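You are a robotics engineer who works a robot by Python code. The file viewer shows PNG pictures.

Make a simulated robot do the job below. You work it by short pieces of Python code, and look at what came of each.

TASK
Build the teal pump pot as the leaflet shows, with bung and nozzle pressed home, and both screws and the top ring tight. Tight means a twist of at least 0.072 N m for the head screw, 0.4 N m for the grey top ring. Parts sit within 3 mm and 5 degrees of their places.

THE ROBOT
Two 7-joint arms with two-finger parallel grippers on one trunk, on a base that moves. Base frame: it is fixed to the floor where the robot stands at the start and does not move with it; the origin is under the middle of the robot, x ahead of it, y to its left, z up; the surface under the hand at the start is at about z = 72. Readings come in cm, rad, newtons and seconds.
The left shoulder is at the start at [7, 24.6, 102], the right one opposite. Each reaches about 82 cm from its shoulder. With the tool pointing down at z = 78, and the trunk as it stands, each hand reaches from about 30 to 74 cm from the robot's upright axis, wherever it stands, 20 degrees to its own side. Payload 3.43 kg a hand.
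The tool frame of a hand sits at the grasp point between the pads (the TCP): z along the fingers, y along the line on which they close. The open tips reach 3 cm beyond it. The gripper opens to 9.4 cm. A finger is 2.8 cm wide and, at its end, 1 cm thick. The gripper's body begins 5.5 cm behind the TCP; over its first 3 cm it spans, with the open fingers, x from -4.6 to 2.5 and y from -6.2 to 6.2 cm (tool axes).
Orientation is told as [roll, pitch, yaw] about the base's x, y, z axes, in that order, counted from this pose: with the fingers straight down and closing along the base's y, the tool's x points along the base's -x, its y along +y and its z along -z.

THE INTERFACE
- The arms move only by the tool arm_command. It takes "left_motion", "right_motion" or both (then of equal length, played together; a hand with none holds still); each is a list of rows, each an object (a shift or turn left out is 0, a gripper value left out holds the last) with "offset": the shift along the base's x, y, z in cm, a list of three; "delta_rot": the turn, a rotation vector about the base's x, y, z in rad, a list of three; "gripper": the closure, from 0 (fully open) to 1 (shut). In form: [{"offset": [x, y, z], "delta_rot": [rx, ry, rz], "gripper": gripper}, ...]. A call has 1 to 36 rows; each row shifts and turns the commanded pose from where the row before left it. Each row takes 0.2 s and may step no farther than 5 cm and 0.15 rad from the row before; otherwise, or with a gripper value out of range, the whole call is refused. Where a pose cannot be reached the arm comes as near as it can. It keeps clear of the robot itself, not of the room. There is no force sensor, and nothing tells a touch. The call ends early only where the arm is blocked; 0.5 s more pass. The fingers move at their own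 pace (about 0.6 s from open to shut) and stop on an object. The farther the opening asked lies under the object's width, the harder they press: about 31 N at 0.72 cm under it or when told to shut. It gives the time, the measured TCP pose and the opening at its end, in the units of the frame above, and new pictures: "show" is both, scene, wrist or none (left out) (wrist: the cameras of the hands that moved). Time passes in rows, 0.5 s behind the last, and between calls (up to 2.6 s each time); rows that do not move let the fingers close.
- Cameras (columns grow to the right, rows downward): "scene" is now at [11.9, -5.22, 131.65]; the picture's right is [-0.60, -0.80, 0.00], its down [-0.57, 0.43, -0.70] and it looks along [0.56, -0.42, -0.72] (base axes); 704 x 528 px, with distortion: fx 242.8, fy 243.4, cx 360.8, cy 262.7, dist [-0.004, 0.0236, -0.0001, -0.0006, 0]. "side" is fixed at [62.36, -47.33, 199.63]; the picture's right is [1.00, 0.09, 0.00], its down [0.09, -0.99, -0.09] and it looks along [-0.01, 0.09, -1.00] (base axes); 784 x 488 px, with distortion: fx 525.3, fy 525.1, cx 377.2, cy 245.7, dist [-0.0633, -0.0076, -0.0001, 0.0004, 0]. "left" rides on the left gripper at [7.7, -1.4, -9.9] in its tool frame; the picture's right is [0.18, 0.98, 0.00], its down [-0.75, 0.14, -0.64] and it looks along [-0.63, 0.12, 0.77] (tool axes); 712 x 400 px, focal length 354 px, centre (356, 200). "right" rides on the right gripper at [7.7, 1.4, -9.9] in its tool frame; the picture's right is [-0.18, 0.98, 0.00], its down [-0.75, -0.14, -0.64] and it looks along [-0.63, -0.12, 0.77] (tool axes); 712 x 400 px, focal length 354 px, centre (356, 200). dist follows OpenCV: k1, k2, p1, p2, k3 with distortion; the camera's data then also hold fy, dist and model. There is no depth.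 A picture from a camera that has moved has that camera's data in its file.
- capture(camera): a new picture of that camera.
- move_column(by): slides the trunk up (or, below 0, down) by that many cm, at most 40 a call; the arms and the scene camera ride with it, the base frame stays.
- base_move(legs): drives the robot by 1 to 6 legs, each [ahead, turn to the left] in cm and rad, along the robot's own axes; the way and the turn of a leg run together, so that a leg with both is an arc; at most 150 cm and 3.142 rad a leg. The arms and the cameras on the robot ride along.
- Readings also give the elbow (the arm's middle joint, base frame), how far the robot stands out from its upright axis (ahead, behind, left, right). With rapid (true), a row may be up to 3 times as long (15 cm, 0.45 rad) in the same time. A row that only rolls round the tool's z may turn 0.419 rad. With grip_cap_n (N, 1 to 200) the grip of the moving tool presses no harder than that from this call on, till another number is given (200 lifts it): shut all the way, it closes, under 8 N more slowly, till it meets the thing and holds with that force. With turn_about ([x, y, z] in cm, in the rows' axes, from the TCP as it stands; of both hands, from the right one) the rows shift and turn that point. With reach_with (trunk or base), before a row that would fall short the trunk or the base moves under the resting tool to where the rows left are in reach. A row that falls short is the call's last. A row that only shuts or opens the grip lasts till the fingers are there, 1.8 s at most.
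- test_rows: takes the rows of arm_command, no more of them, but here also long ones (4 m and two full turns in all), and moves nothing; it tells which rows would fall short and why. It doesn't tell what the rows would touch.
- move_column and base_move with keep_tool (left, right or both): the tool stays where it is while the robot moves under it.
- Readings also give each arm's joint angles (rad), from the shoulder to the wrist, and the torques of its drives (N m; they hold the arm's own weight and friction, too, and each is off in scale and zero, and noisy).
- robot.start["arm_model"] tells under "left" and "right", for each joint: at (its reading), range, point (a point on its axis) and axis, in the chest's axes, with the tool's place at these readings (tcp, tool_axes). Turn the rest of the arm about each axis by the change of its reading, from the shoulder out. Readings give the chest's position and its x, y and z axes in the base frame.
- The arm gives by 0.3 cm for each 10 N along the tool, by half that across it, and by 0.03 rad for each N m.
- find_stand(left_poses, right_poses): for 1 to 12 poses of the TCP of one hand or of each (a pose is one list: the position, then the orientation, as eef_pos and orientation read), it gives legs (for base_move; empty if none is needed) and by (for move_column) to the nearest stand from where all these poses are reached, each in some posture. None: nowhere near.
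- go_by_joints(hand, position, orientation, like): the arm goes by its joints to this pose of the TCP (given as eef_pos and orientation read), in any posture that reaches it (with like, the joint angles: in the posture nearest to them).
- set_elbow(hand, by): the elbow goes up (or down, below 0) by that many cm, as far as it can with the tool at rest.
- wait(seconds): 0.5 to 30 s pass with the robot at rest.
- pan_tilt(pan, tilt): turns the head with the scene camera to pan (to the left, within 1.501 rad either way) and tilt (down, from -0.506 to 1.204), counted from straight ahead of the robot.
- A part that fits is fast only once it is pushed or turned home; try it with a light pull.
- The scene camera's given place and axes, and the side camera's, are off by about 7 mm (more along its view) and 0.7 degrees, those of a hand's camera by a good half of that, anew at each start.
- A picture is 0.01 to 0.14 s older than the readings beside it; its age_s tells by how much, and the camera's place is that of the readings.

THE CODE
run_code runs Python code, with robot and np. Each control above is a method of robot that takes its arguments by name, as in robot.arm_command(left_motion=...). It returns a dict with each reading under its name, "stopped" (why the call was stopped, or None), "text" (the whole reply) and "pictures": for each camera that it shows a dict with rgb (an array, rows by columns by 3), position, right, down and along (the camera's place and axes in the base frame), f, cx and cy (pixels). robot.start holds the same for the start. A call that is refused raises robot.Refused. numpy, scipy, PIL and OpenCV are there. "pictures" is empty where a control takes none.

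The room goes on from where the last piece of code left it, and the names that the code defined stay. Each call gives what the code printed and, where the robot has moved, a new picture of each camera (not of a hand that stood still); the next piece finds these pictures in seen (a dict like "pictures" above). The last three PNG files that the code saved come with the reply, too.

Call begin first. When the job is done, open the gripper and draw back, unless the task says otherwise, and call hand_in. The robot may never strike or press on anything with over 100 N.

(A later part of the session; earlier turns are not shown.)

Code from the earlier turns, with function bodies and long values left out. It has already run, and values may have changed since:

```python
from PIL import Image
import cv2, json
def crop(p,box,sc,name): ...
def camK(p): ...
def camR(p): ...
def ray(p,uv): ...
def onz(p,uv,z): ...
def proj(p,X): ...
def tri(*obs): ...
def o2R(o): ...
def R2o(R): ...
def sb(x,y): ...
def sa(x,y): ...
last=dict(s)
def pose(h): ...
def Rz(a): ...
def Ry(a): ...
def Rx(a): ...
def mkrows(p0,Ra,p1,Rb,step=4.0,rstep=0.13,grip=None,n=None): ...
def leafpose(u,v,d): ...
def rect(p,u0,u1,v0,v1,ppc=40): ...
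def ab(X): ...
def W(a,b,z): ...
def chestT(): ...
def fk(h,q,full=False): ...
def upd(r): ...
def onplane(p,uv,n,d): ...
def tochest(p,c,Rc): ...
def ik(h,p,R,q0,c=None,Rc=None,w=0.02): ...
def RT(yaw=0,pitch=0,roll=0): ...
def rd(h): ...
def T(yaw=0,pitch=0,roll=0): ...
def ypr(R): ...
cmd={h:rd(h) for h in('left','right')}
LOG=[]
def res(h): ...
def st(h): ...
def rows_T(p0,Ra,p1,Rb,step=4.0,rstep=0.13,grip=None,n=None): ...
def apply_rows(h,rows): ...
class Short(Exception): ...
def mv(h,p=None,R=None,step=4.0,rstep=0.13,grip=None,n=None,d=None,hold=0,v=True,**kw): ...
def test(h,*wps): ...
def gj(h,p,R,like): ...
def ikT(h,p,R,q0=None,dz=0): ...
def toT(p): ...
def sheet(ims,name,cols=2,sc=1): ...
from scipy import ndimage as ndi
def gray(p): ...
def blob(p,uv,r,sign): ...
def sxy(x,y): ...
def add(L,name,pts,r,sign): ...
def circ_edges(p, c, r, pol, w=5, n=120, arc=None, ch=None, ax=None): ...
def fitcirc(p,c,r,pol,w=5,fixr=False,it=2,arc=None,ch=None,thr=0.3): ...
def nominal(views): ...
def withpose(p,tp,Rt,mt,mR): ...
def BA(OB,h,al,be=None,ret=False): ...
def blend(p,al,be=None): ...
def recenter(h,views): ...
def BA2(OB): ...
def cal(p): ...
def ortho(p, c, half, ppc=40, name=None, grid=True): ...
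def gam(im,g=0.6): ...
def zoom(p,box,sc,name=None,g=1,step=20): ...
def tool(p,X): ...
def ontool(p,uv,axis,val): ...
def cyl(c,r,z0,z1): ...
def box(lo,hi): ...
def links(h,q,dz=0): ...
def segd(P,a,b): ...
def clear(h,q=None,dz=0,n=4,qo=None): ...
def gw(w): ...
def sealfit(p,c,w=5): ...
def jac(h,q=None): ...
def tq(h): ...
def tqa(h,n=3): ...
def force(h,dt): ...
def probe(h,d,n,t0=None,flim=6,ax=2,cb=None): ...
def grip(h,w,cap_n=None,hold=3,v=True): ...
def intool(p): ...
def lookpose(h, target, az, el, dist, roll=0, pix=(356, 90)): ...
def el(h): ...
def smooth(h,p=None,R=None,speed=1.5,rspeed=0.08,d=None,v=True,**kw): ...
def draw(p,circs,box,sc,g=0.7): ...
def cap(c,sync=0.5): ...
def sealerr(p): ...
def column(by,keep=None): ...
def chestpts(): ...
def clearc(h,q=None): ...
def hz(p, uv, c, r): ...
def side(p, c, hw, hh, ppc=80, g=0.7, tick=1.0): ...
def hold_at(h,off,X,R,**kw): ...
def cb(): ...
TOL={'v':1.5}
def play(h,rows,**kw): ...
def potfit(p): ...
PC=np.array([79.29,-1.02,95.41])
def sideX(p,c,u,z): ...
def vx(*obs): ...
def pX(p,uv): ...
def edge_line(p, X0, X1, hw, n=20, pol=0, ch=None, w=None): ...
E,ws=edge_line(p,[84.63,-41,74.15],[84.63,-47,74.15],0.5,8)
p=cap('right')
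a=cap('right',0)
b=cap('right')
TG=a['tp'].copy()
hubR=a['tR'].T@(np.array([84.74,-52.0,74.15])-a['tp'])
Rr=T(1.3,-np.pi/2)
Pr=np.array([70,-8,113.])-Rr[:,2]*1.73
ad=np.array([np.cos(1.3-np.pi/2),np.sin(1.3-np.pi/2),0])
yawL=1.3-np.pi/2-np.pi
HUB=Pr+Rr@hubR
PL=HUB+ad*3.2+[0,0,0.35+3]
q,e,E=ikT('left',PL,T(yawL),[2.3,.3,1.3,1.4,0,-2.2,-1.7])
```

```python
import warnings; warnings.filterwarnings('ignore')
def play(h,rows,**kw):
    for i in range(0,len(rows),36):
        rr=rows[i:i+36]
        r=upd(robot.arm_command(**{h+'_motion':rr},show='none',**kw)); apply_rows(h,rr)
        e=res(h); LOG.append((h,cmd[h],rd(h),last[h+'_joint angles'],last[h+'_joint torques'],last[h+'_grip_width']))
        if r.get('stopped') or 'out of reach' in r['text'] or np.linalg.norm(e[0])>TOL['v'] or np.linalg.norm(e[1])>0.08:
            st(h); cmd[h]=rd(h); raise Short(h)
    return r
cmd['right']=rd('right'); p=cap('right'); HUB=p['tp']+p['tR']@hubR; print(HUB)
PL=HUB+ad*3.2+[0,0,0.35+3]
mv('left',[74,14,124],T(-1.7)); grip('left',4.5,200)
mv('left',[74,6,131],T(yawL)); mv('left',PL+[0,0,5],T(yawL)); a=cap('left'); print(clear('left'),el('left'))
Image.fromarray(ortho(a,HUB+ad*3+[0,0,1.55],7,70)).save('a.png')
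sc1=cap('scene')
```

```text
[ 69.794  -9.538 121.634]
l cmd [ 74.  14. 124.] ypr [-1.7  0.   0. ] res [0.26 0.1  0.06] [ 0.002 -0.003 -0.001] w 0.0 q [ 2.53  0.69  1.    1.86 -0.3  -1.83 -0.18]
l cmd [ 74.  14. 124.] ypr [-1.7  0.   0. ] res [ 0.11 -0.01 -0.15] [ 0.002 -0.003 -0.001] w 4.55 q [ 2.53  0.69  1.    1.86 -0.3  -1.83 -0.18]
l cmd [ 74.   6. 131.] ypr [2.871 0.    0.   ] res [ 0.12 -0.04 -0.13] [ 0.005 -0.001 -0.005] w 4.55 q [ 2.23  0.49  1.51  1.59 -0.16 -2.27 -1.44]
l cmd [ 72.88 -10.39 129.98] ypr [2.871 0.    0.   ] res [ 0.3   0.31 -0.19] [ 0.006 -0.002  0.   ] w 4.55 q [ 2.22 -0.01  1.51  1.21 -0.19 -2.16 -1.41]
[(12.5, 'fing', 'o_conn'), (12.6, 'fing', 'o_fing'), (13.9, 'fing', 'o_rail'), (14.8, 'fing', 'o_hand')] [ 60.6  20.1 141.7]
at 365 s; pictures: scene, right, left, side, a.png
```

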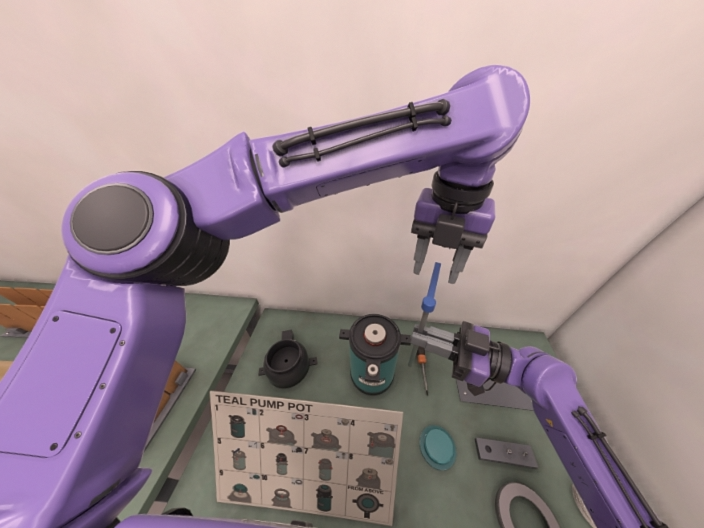

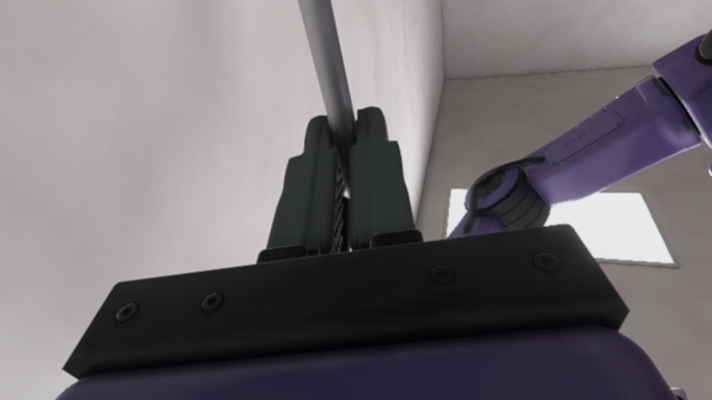

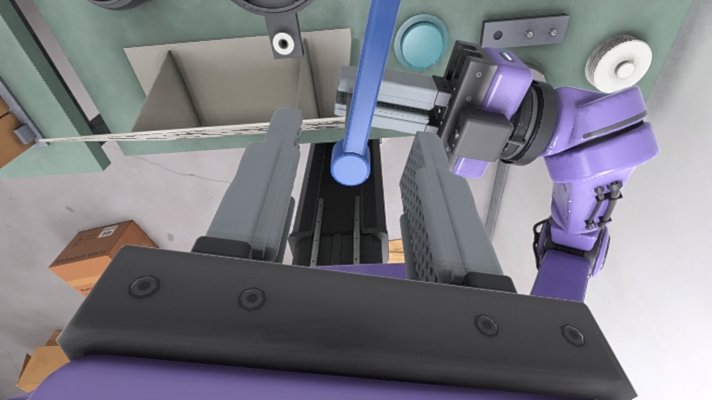

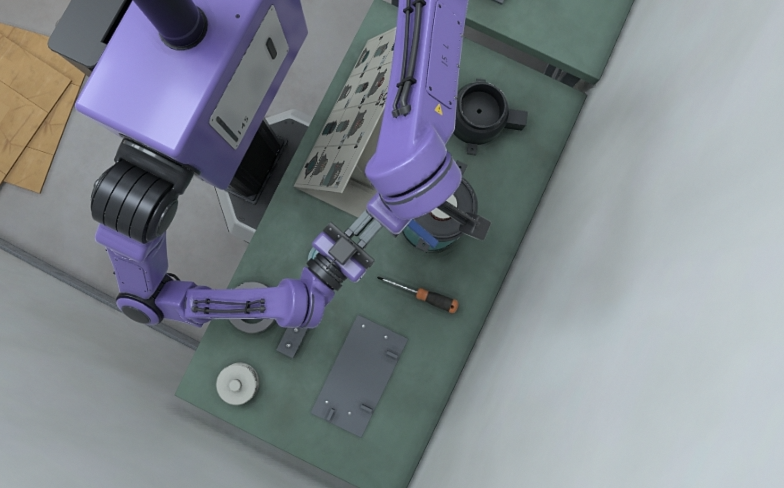

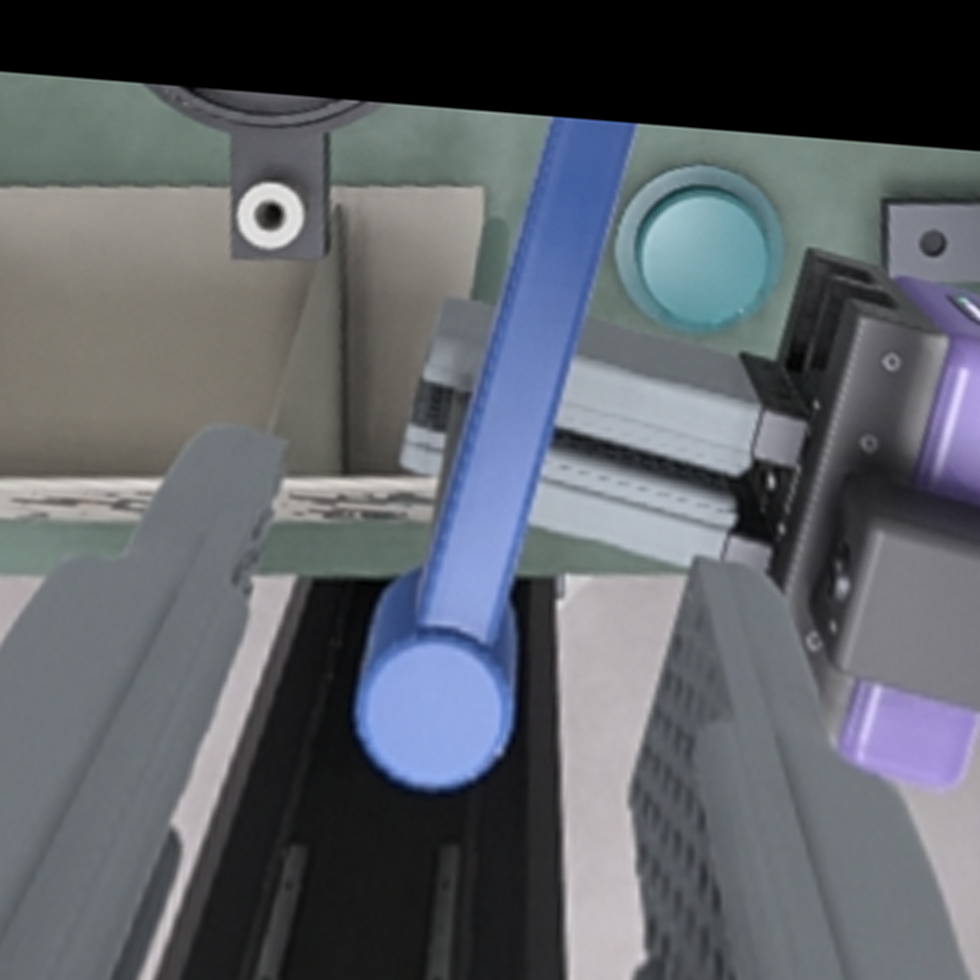

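```python
def blue(p): g=p['rgb'].astype(float); return g[...,2]
HT=HUB+[0,0,1.8]
c1,r,e,n=fitcirc(a,HT,1.08,-1,w=4,arc=(1.3,4.4),ch=blue(a),fixr=True); print(c1,r,e,n)
mv('left',PL+[1.5,-0.4,1.8],T(yawL),step=1.5); b=cap('left')
c2,r,e,n=fitcirc(b,HT,1.08,-1,w=4,arc=(1.3,4.4),ch=blue(b),fixr=True); print(c2,r,e,n)
mv('left',PL+[-1.0,0.3,3],T(yawL),step=1.5); c=cap('left')
c3,r,e,n=fitcirc(c,HT,1.08,-1,w=4,arc=(1.3,4.4),ch=blue(c),fixr=True); print(c3,r,e,n)
print(tri((a,proj(a,c1)),(b,proj(b,c2)),(c,proj(c,c3))),HT)
sheet([draw(p,[(cc,1.08,(255,0,0))],(290,100,420,260),4) for p,cc in((a,c1),(b,c2),(c,c3))],'a.png',3)
```

```text
[ 69.696  -9.555 123.434] 1.08 0.012790113598466268 120
l cmd [ 74.38 -10.79 126.78] ypr [2.871 0.    0.   ] res [-0.06 -0.19  0.06] [-0.007  0.002 -0.001] w 4.55 q [ 2.14 -0.02  1.52  1.22 -0.29 -2.11 -1.43]
[ 69.578  -9.633 123.434] 1.08 0.005653577443196278 120
l cmd [ 71.88 -10.09 127.98] ypr [2.871 0.    0.   ] res [ 0.27  0.02 -0.04] [ 0.005 -0.002 -0.001] w 4.55 q [ 2.19  0.03  1.52  1.3  -0.24 -2.11 -1.39]
[ 69.796  -9.59  123.434] 1.08 0.013831484382605175 120
(array([ 70.105,  -9.652, 123.96 ]), [array([ 0.8, -0.7]), array([-1.3, -0.3]), array([0.4, 1.1])]) [ 69.794  -9.538 123.434]
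at 368 s; pictures: scene, right, left, side, a.png
```

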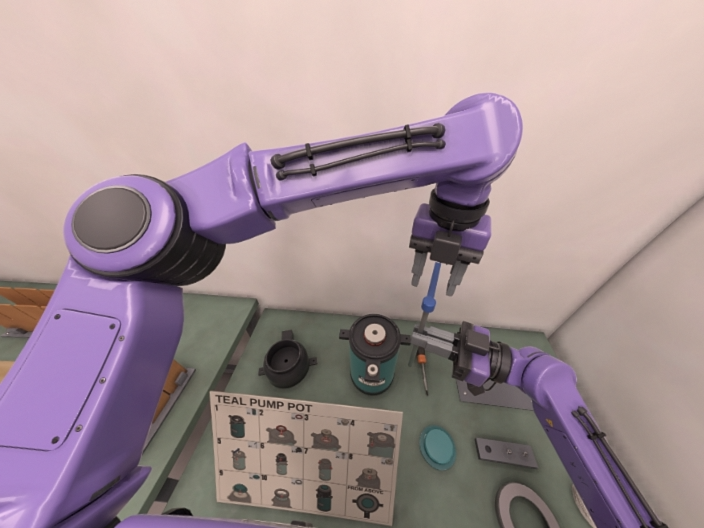

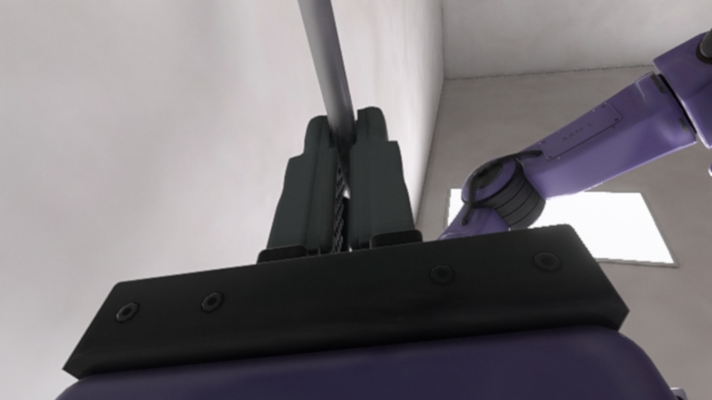

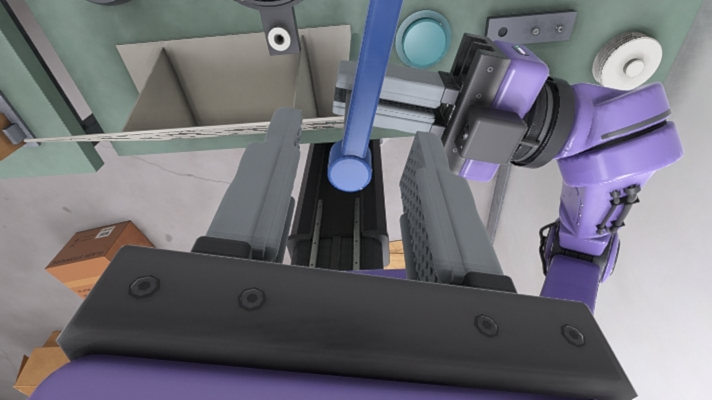

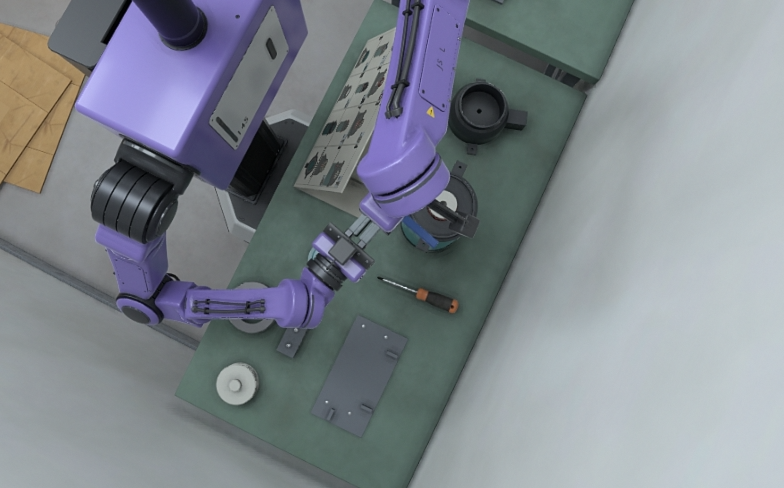

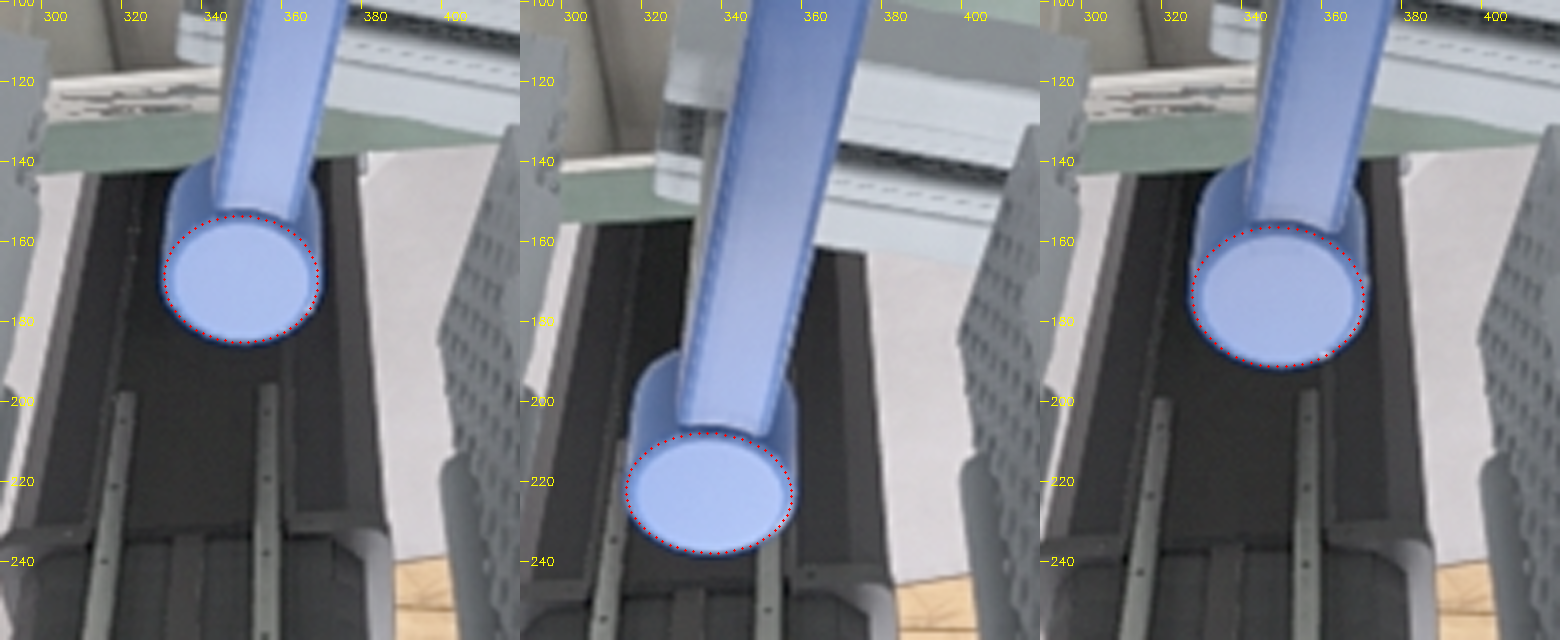

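```python
HUB=np.array([69.78,-9.6,121.75]); PL=HUB+ad*4.4+[0,0,0.35+3-0.45]
mv('left',PL+[0,0,2.5],T(yawL),step=1.5); cap('left'); mv('left',PL,T(yawL),step=1); p=cap('left')
c2,r,e,n=fitcirc(p,HUB+[0,0,1.8],1.1,-1,w=4,arc=(1.3,4.4),ch=blue(p),fixr=True); print(tool(p,c2))
E,ws=edge_line(p,HUB+ad*3+[0,0,1.55],HUB+ad*7.5+[0,0,1.55],0.7,6,ch=blue(p)-p['rgb'][...,0]); print(tool(p,onz(p,E,HUB[2]+1.55)),ws)
zoom(p,(250,0,480,260),4,'a.png');
```

```text
l cmd [ 74.02 -10.78 127.15] ypr [2.871 0.    0.   ] res [-0.17  0.14 -0.08] [ 0.004  0.002 -0.001] w 4.55 q [ 2.16 -0.01  1.51  1.23 -0.27 -2.11 -1.43]
l cmd [ 74.02 -10.78 124.65] ypr [2.871 0.    0.   ] res [-0.02  0.1   0.1 ] [-0.004  0.001 -0.001] w 4.55 q [ 2.1   0.01  1.52  1.29 -0.35 -2.06 -1.43]
[-4.204  0.046  1.181]
[[-1.298  0.034  1.432]
 [-0.395  0.001  1.432]
 [ 0.501  0.039  1.433]
 [ 1.402  0.027  1.433]
 [ 2.302  0.023  1.433]
 [ 3.202  0.019  1.434]] [1.198 1.237 1.118 1.156 1.173 1.181]
at 370 s; pictures: scene, left, side, a.png
```

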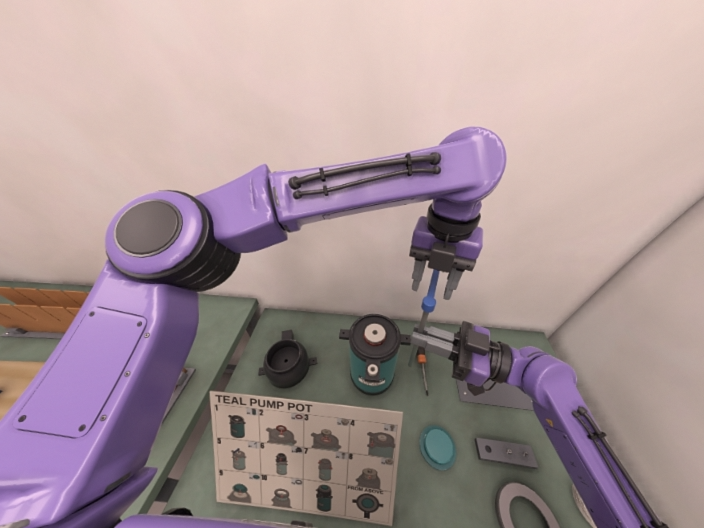

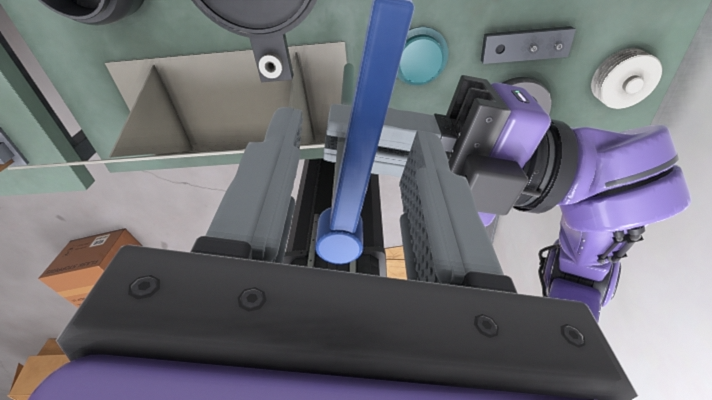

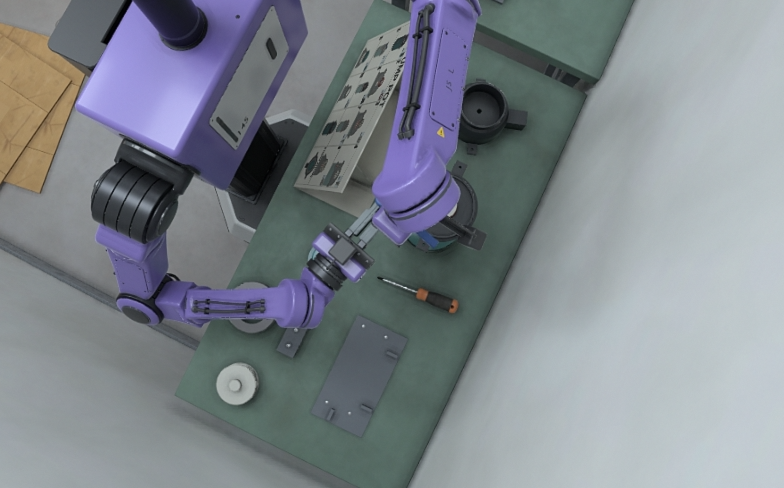

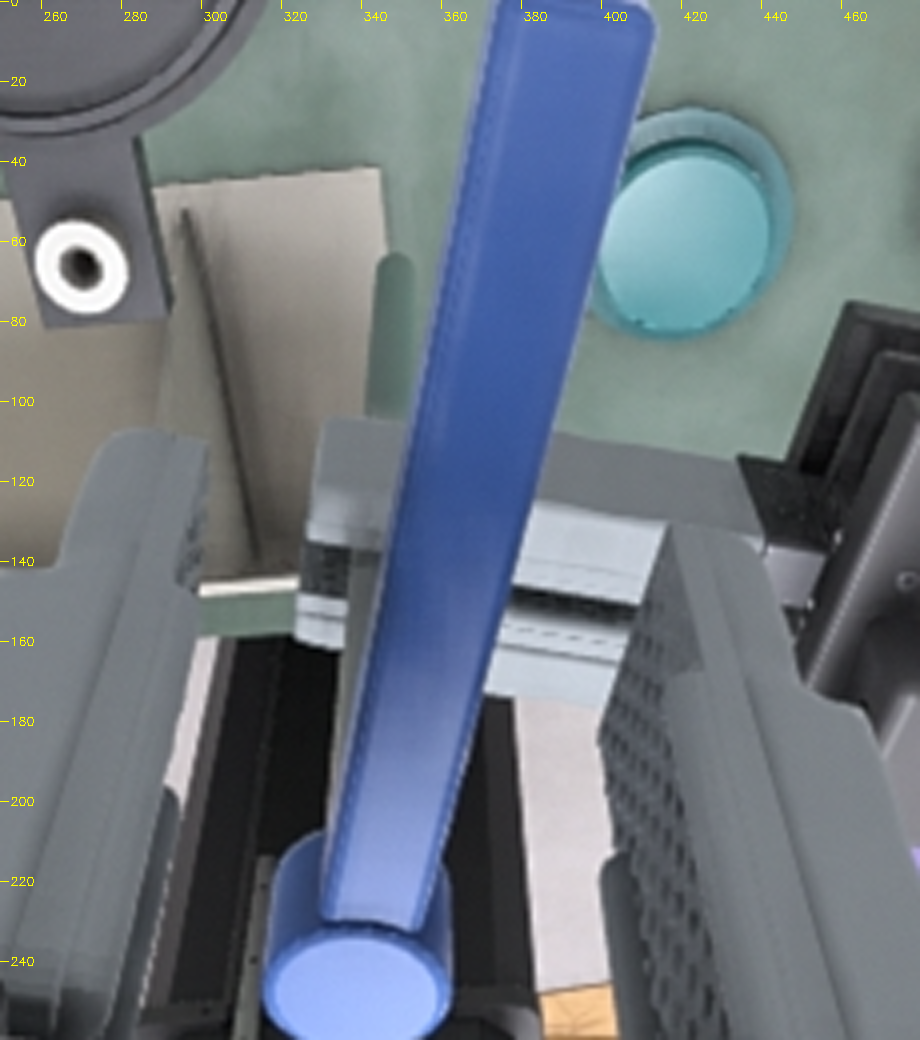

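```python
grip('left',0,30,hold=5); a=cap('left',0)
grip('right',5); b=cap('left',0)
smooth('right',d=-Rr[:,2]*9,speed=2); c=cap('right')
grip('right',9.4)
sheet([zoom(p,(290,0,430,260),3) for p in(a,b)],'a.png')
print(el('right'))
```

```text
l cmd [ 73.97 -10.73 124.7 ] ypr [2.87  0.    0.002] res [-0.02  0.03  0.04] [-0.002  0.001  0.002] w 1.08 q [ 2.11  0.01  1.52  1.29 -0.35 -2.05 -1.43]
r cmd [ 69.29 -11.17 112.85] ypr [-0.423 -1.57   1.722] res [-0.   -0.08  0.18] [ 0.001 -0.001  0.   ] w 5.04 q [ 2.96  2.55 -0.02  2.37 -1.02 -1.07 -0.68]
r cmd [ 66.88 -19.84 112.85] ypr [-0.423 -1.57   1.722] res [ 0.02 -0.1   0.03] [ 0.002 -0.002 -0.003] w 5.04 q [ 2.62  2.3   0.36  2.36 -0.52 -1.09 -0.98]
r cmd [ 66.95 -19.92 112.84] ypr [-1.627 -1.569  2.924] res [0.05 0.1  0.16] [ 0.001 -0.001 -0.001] w 9.38 q [ 2.62  2.3   0.36  2.36 -0.52 -1.09 -0.98]
[ 30.3 -48.2 106.7]
at 376 s; pictures: scene, right, left, side, a.png
```

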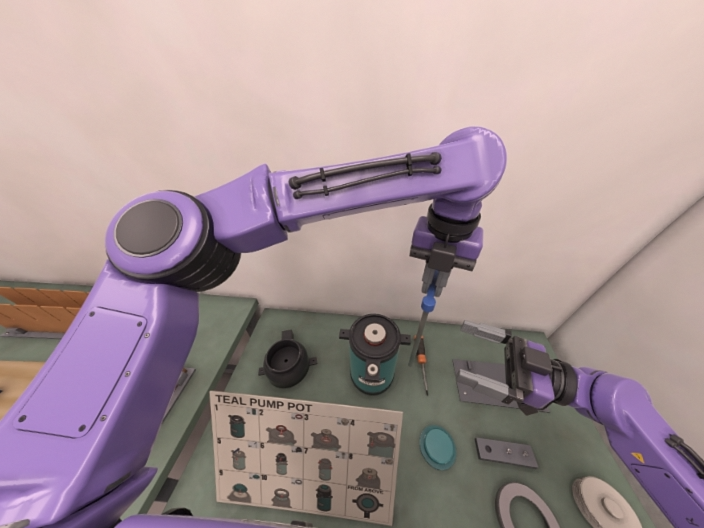

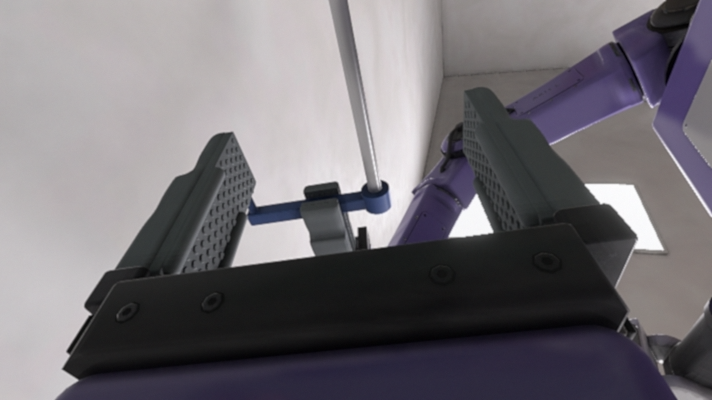

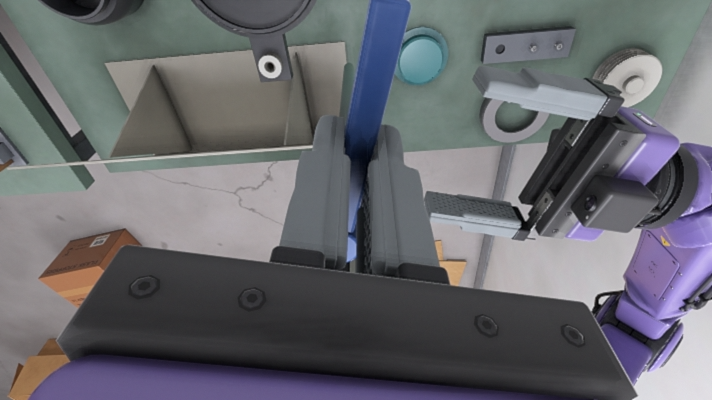

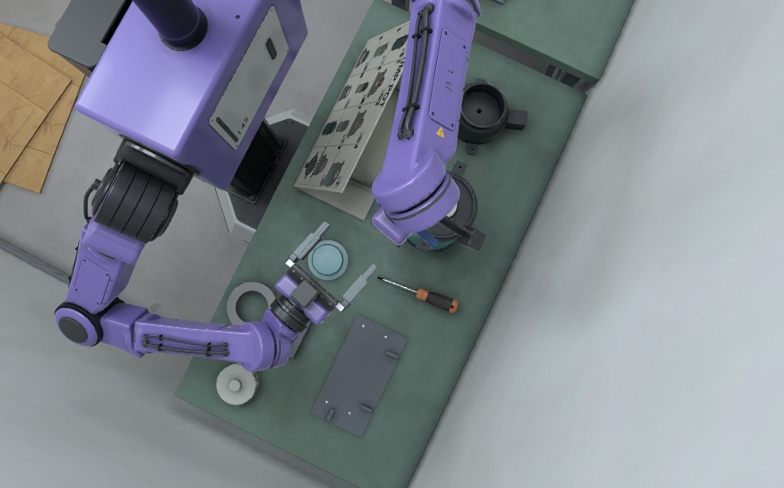

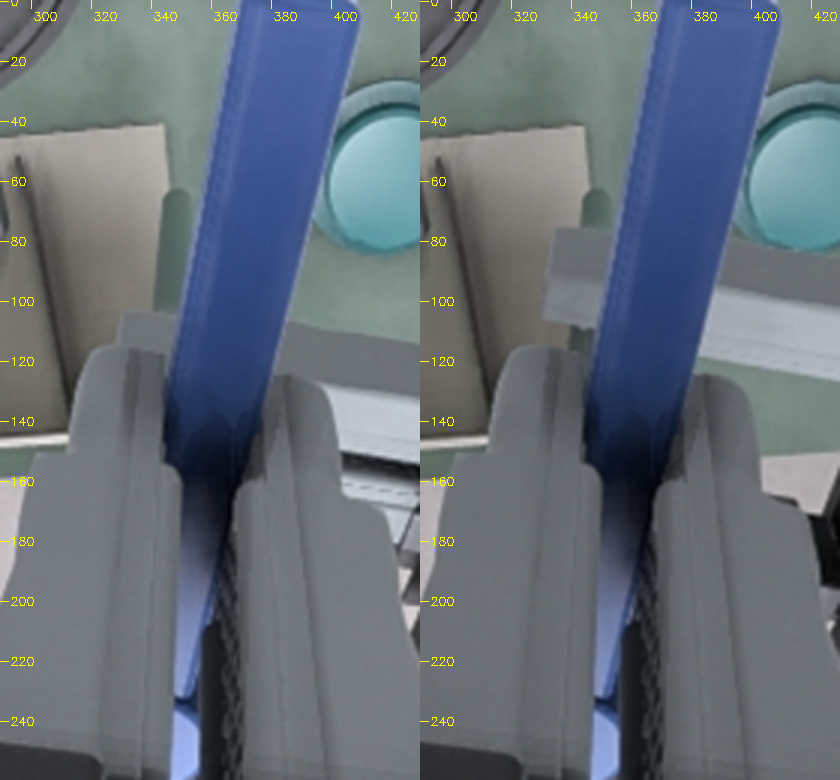

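```python
toff=np.array([-4.3,0.0,24.95])
smooth('left',[74,-2,125.5],T(-1.7),speed=2,rspeed=.12)
smooth('left',[PC[0]-4.3,PC[1],124.5],T(0),speed=2,rspeed=.12)
pp,RR=lookpose('right',PC+[0,0,4],1.57,0.15,25,pix=(356,60))
q,e,E=ikT('right',pp,RR,[1.6,1.07,1.24,1.87,-.45,-.84,-1.07]); print(pp,q,e,E,clear('right',q))
mv('right',[76,-26,112],T(1.5,-1.1)); print(el('right'))
mv('right',pp,RR); print(el('right'),clear('right'))
a=cap('right'); b=cap('left')
Image.fromarray(side(a,PC+[0,0,9],4,9,70)).save('a.png')
```

```text
l cmd [ 74.   -2.  125.5] ypr [-1.7  0.   0. ] res [ 0.1  -0.02 -0.1 ] [-0.002 -0.004  0.   ] w 1.08 q [ 2.51  0.19  1.07  1.55 -0.12 -1.72 -0.13]
l cmd [ 74.99  -1.02 124.5 ] ypr [-0.  0.  0.] res [-0.03  0.01 -0.06] [ 0.004  0.001 -0.005] w 1.08 q [ 2.79 -0.06  0.66  1.55  0.27 -1.52  1.13]
[ 80.218 -12.95  105.307] [ 1.506  1.015  1.363  1.729 -0.21  -1.003 -1.231] 1.848247667089233e-05 [ 54.95  -49.148 122.44 ] [(13.5, 'rail', 'pot'), (14.1, 'rail', 'wall'), (14.4, 'wrist', 'wall'), (14.9, 'upper', 'rwall')]
r cmd [ 76. -26. 112.] ypr [ 1.5 -1.1  0. ] res [ 0.15 -0.    0.17] [-0.    -0.003 -0.   ] w 9.38 q [ 2.68  1.14  0.16  1.9   0.29 -1.15 -1.48]
[ 45.4 -52.  133.9]
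r cmd [ 80.22 -12.95 105.31] ypr [ 1.604 -1.105  0.016] res [ 0.14 -0.02  0.  ] [-0.002  0.003 -0.001] w 9.38 q [ 2.06  0.78  0.61  1.72  0.48 -0.96 -1.74]
[ 57.6 -45.1 132.8] [(13.5, 'rail', 'pot'), (14.1, 'rail', 'wall'), (14.4, 'wrist', 'wall'), (15.0, 'hand', 'pot')]
at 389 s; pictures: scene, right, left, side, a.png
```

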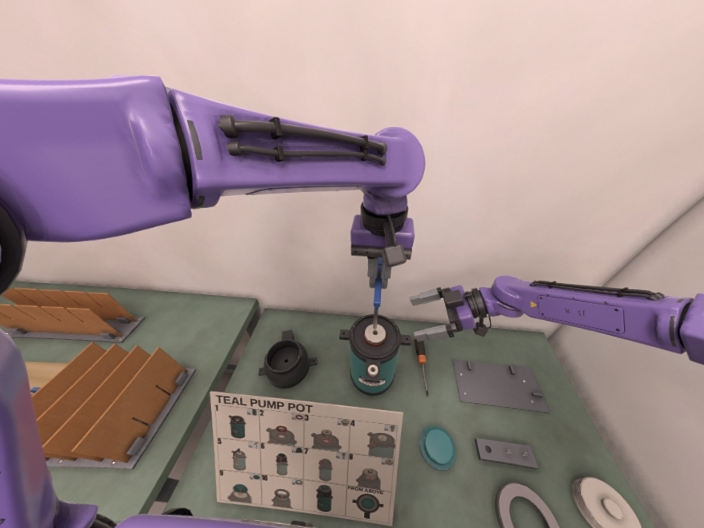

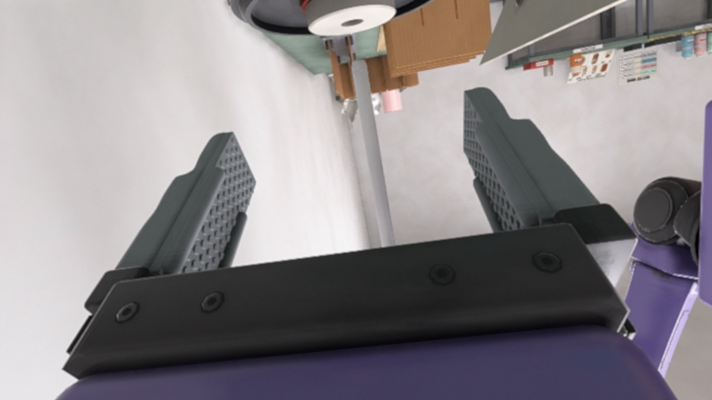

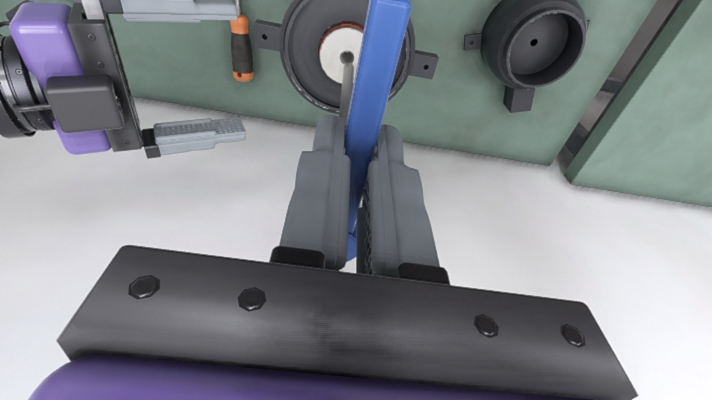

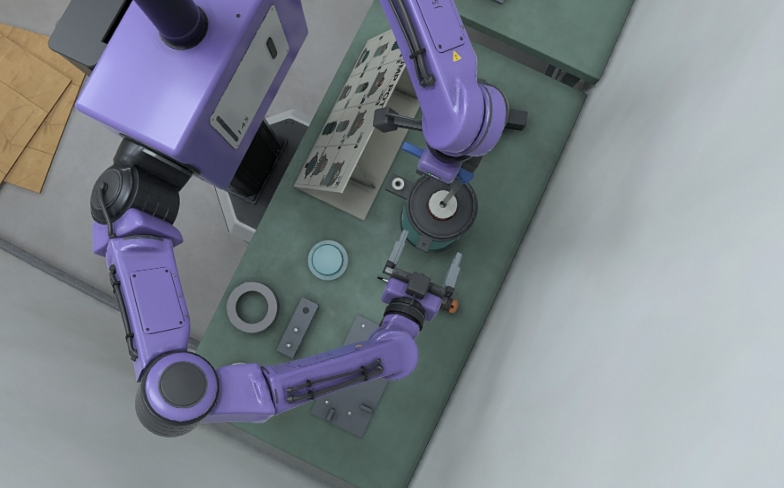

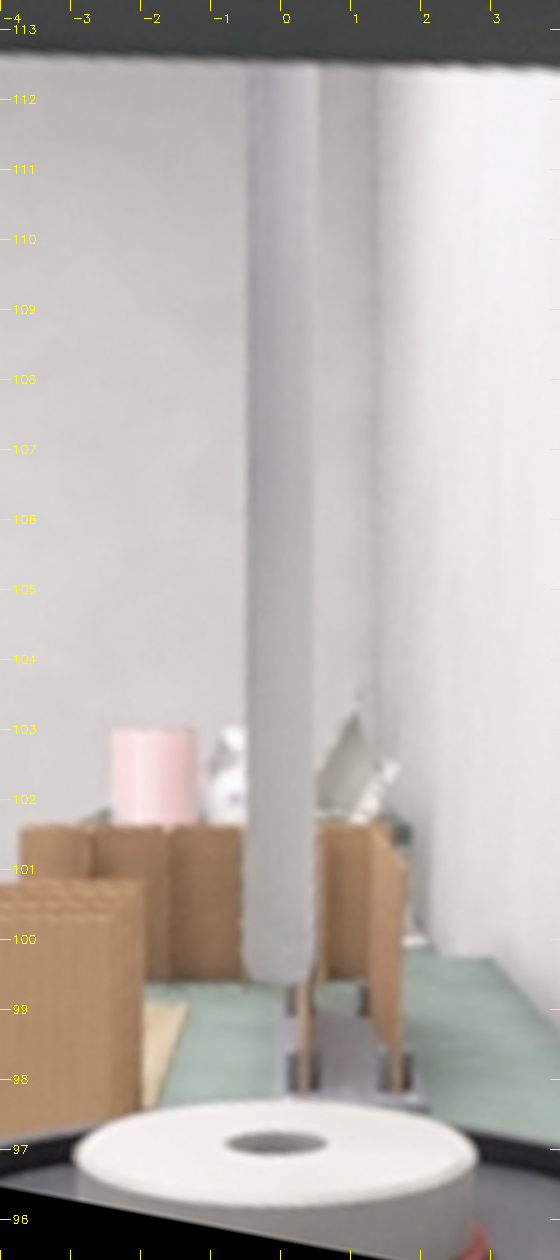

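```python
pp,RR=lookpose('right',PC+[0,0,2.5],1.57,0.2,23,pix=(356,80)); mv('right',pp,RR,v=False)
mv('left',d=[-0.03,0,-1.85],step=0.7)
a=cap('right'); b=cap('left')
sheet([side(a,PC+[0,0,2.5],2,2,200,tick=.5),side(b,PC+[0,0,4],2,6,70,tick=.5),zoom(b,(315,30,385,120),9)],'a.png',3)
```

```text
l cmd [ 75.03  -0.96 122.64] ypr [-0.002  0.     0.002] res [-0.13 -0.04 -0.15] [0.004 0.003 0.   ] w 1.08 q [ 2.78 -0.07  0.65  1.59  0.24 -1.45  1.11]
at 391 s; pictures: scene, right, left, side
```

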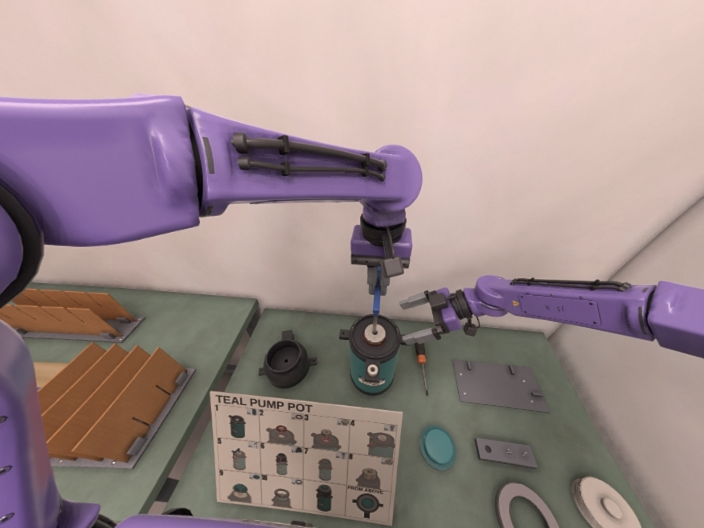

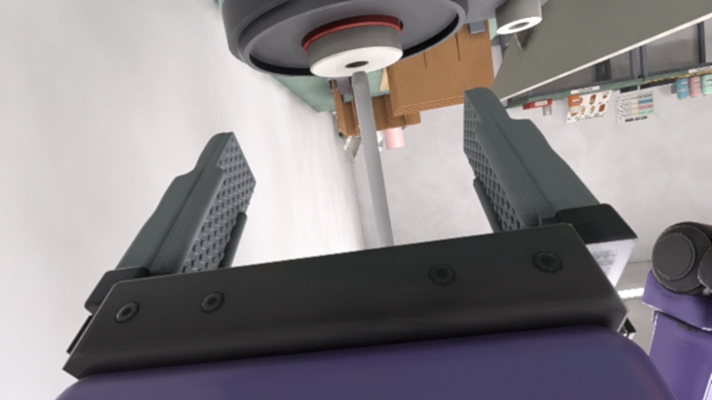

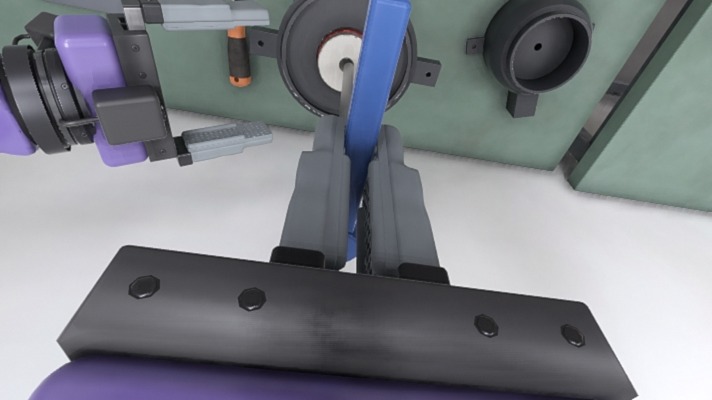

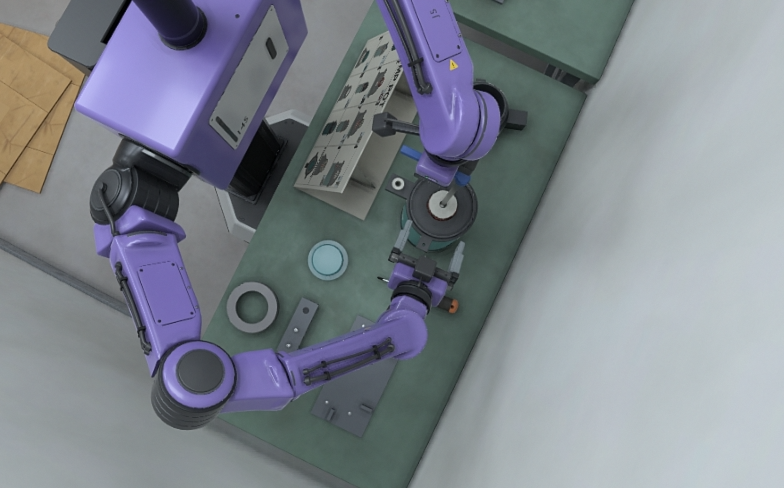

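```python
Image.fromarray(side(a,PC+[0,0,2.5],2,2,170,tick=.5)).save('a.png')
sheet([side(b,PC+[0,0,4],2,6,70,tick=.5),zoom(b,(315,30,385,120),9)],'b.png',2)
```

```text
at 391 s; pictures: a.png, b.png
```

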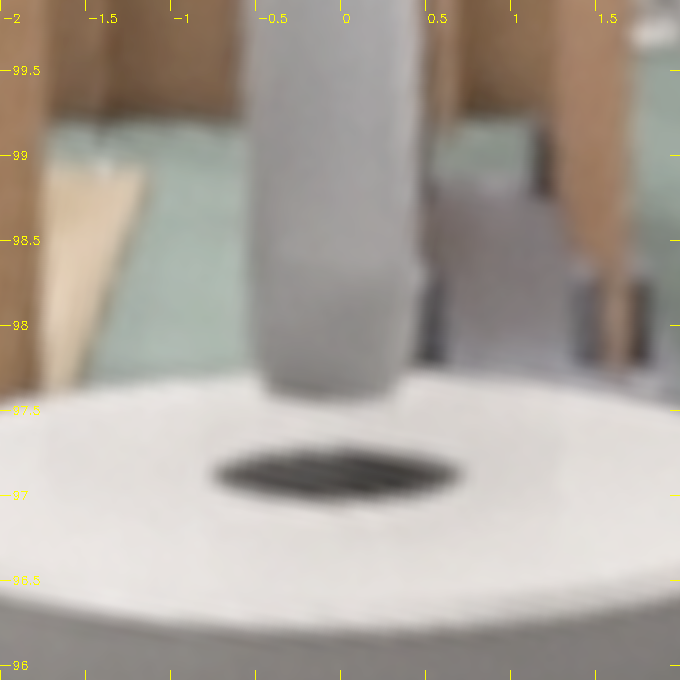

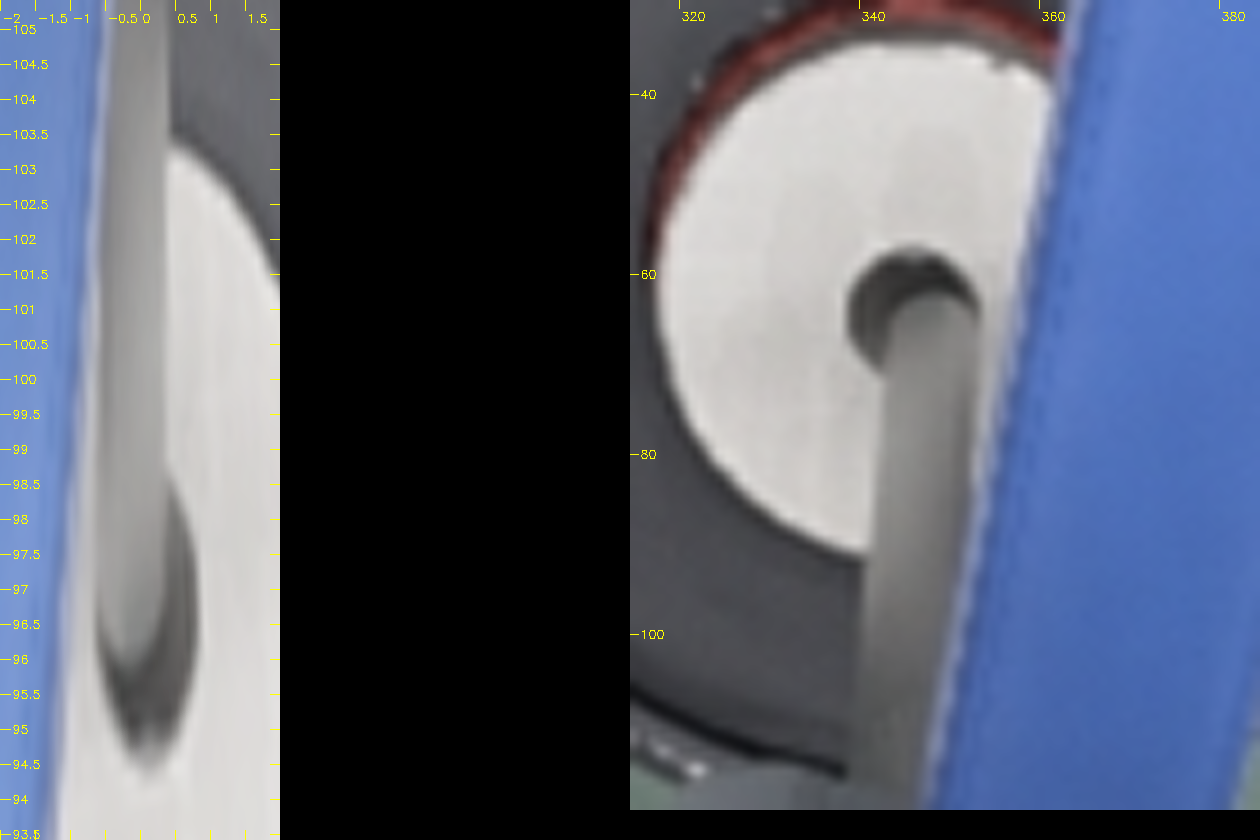

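```python
mv('left',d=[0.04,-0.09,0],R=Rx(-0.006)@cmd['left'][1])
a=cap('right'); b=cap('left',0)
sheet([side(a,PC+[0,0,2.5],2,2,170,tick=.5),side(b,PC+[0,0,4],2,5,70,tick=.5)],'a.png',2)
```

```text
l cmd [ 75.04  -1.06 122.58] ypr [-0.003  0.001 -0.002] res [-0.1  -0.09  0.04] [-0.003  0.001  0.007] w 1.08 q [ 2.78 -0.07  0.65  1.6   0.25 -1.44  1.11]
at 391 s; pictures: scene, side, a.png
```

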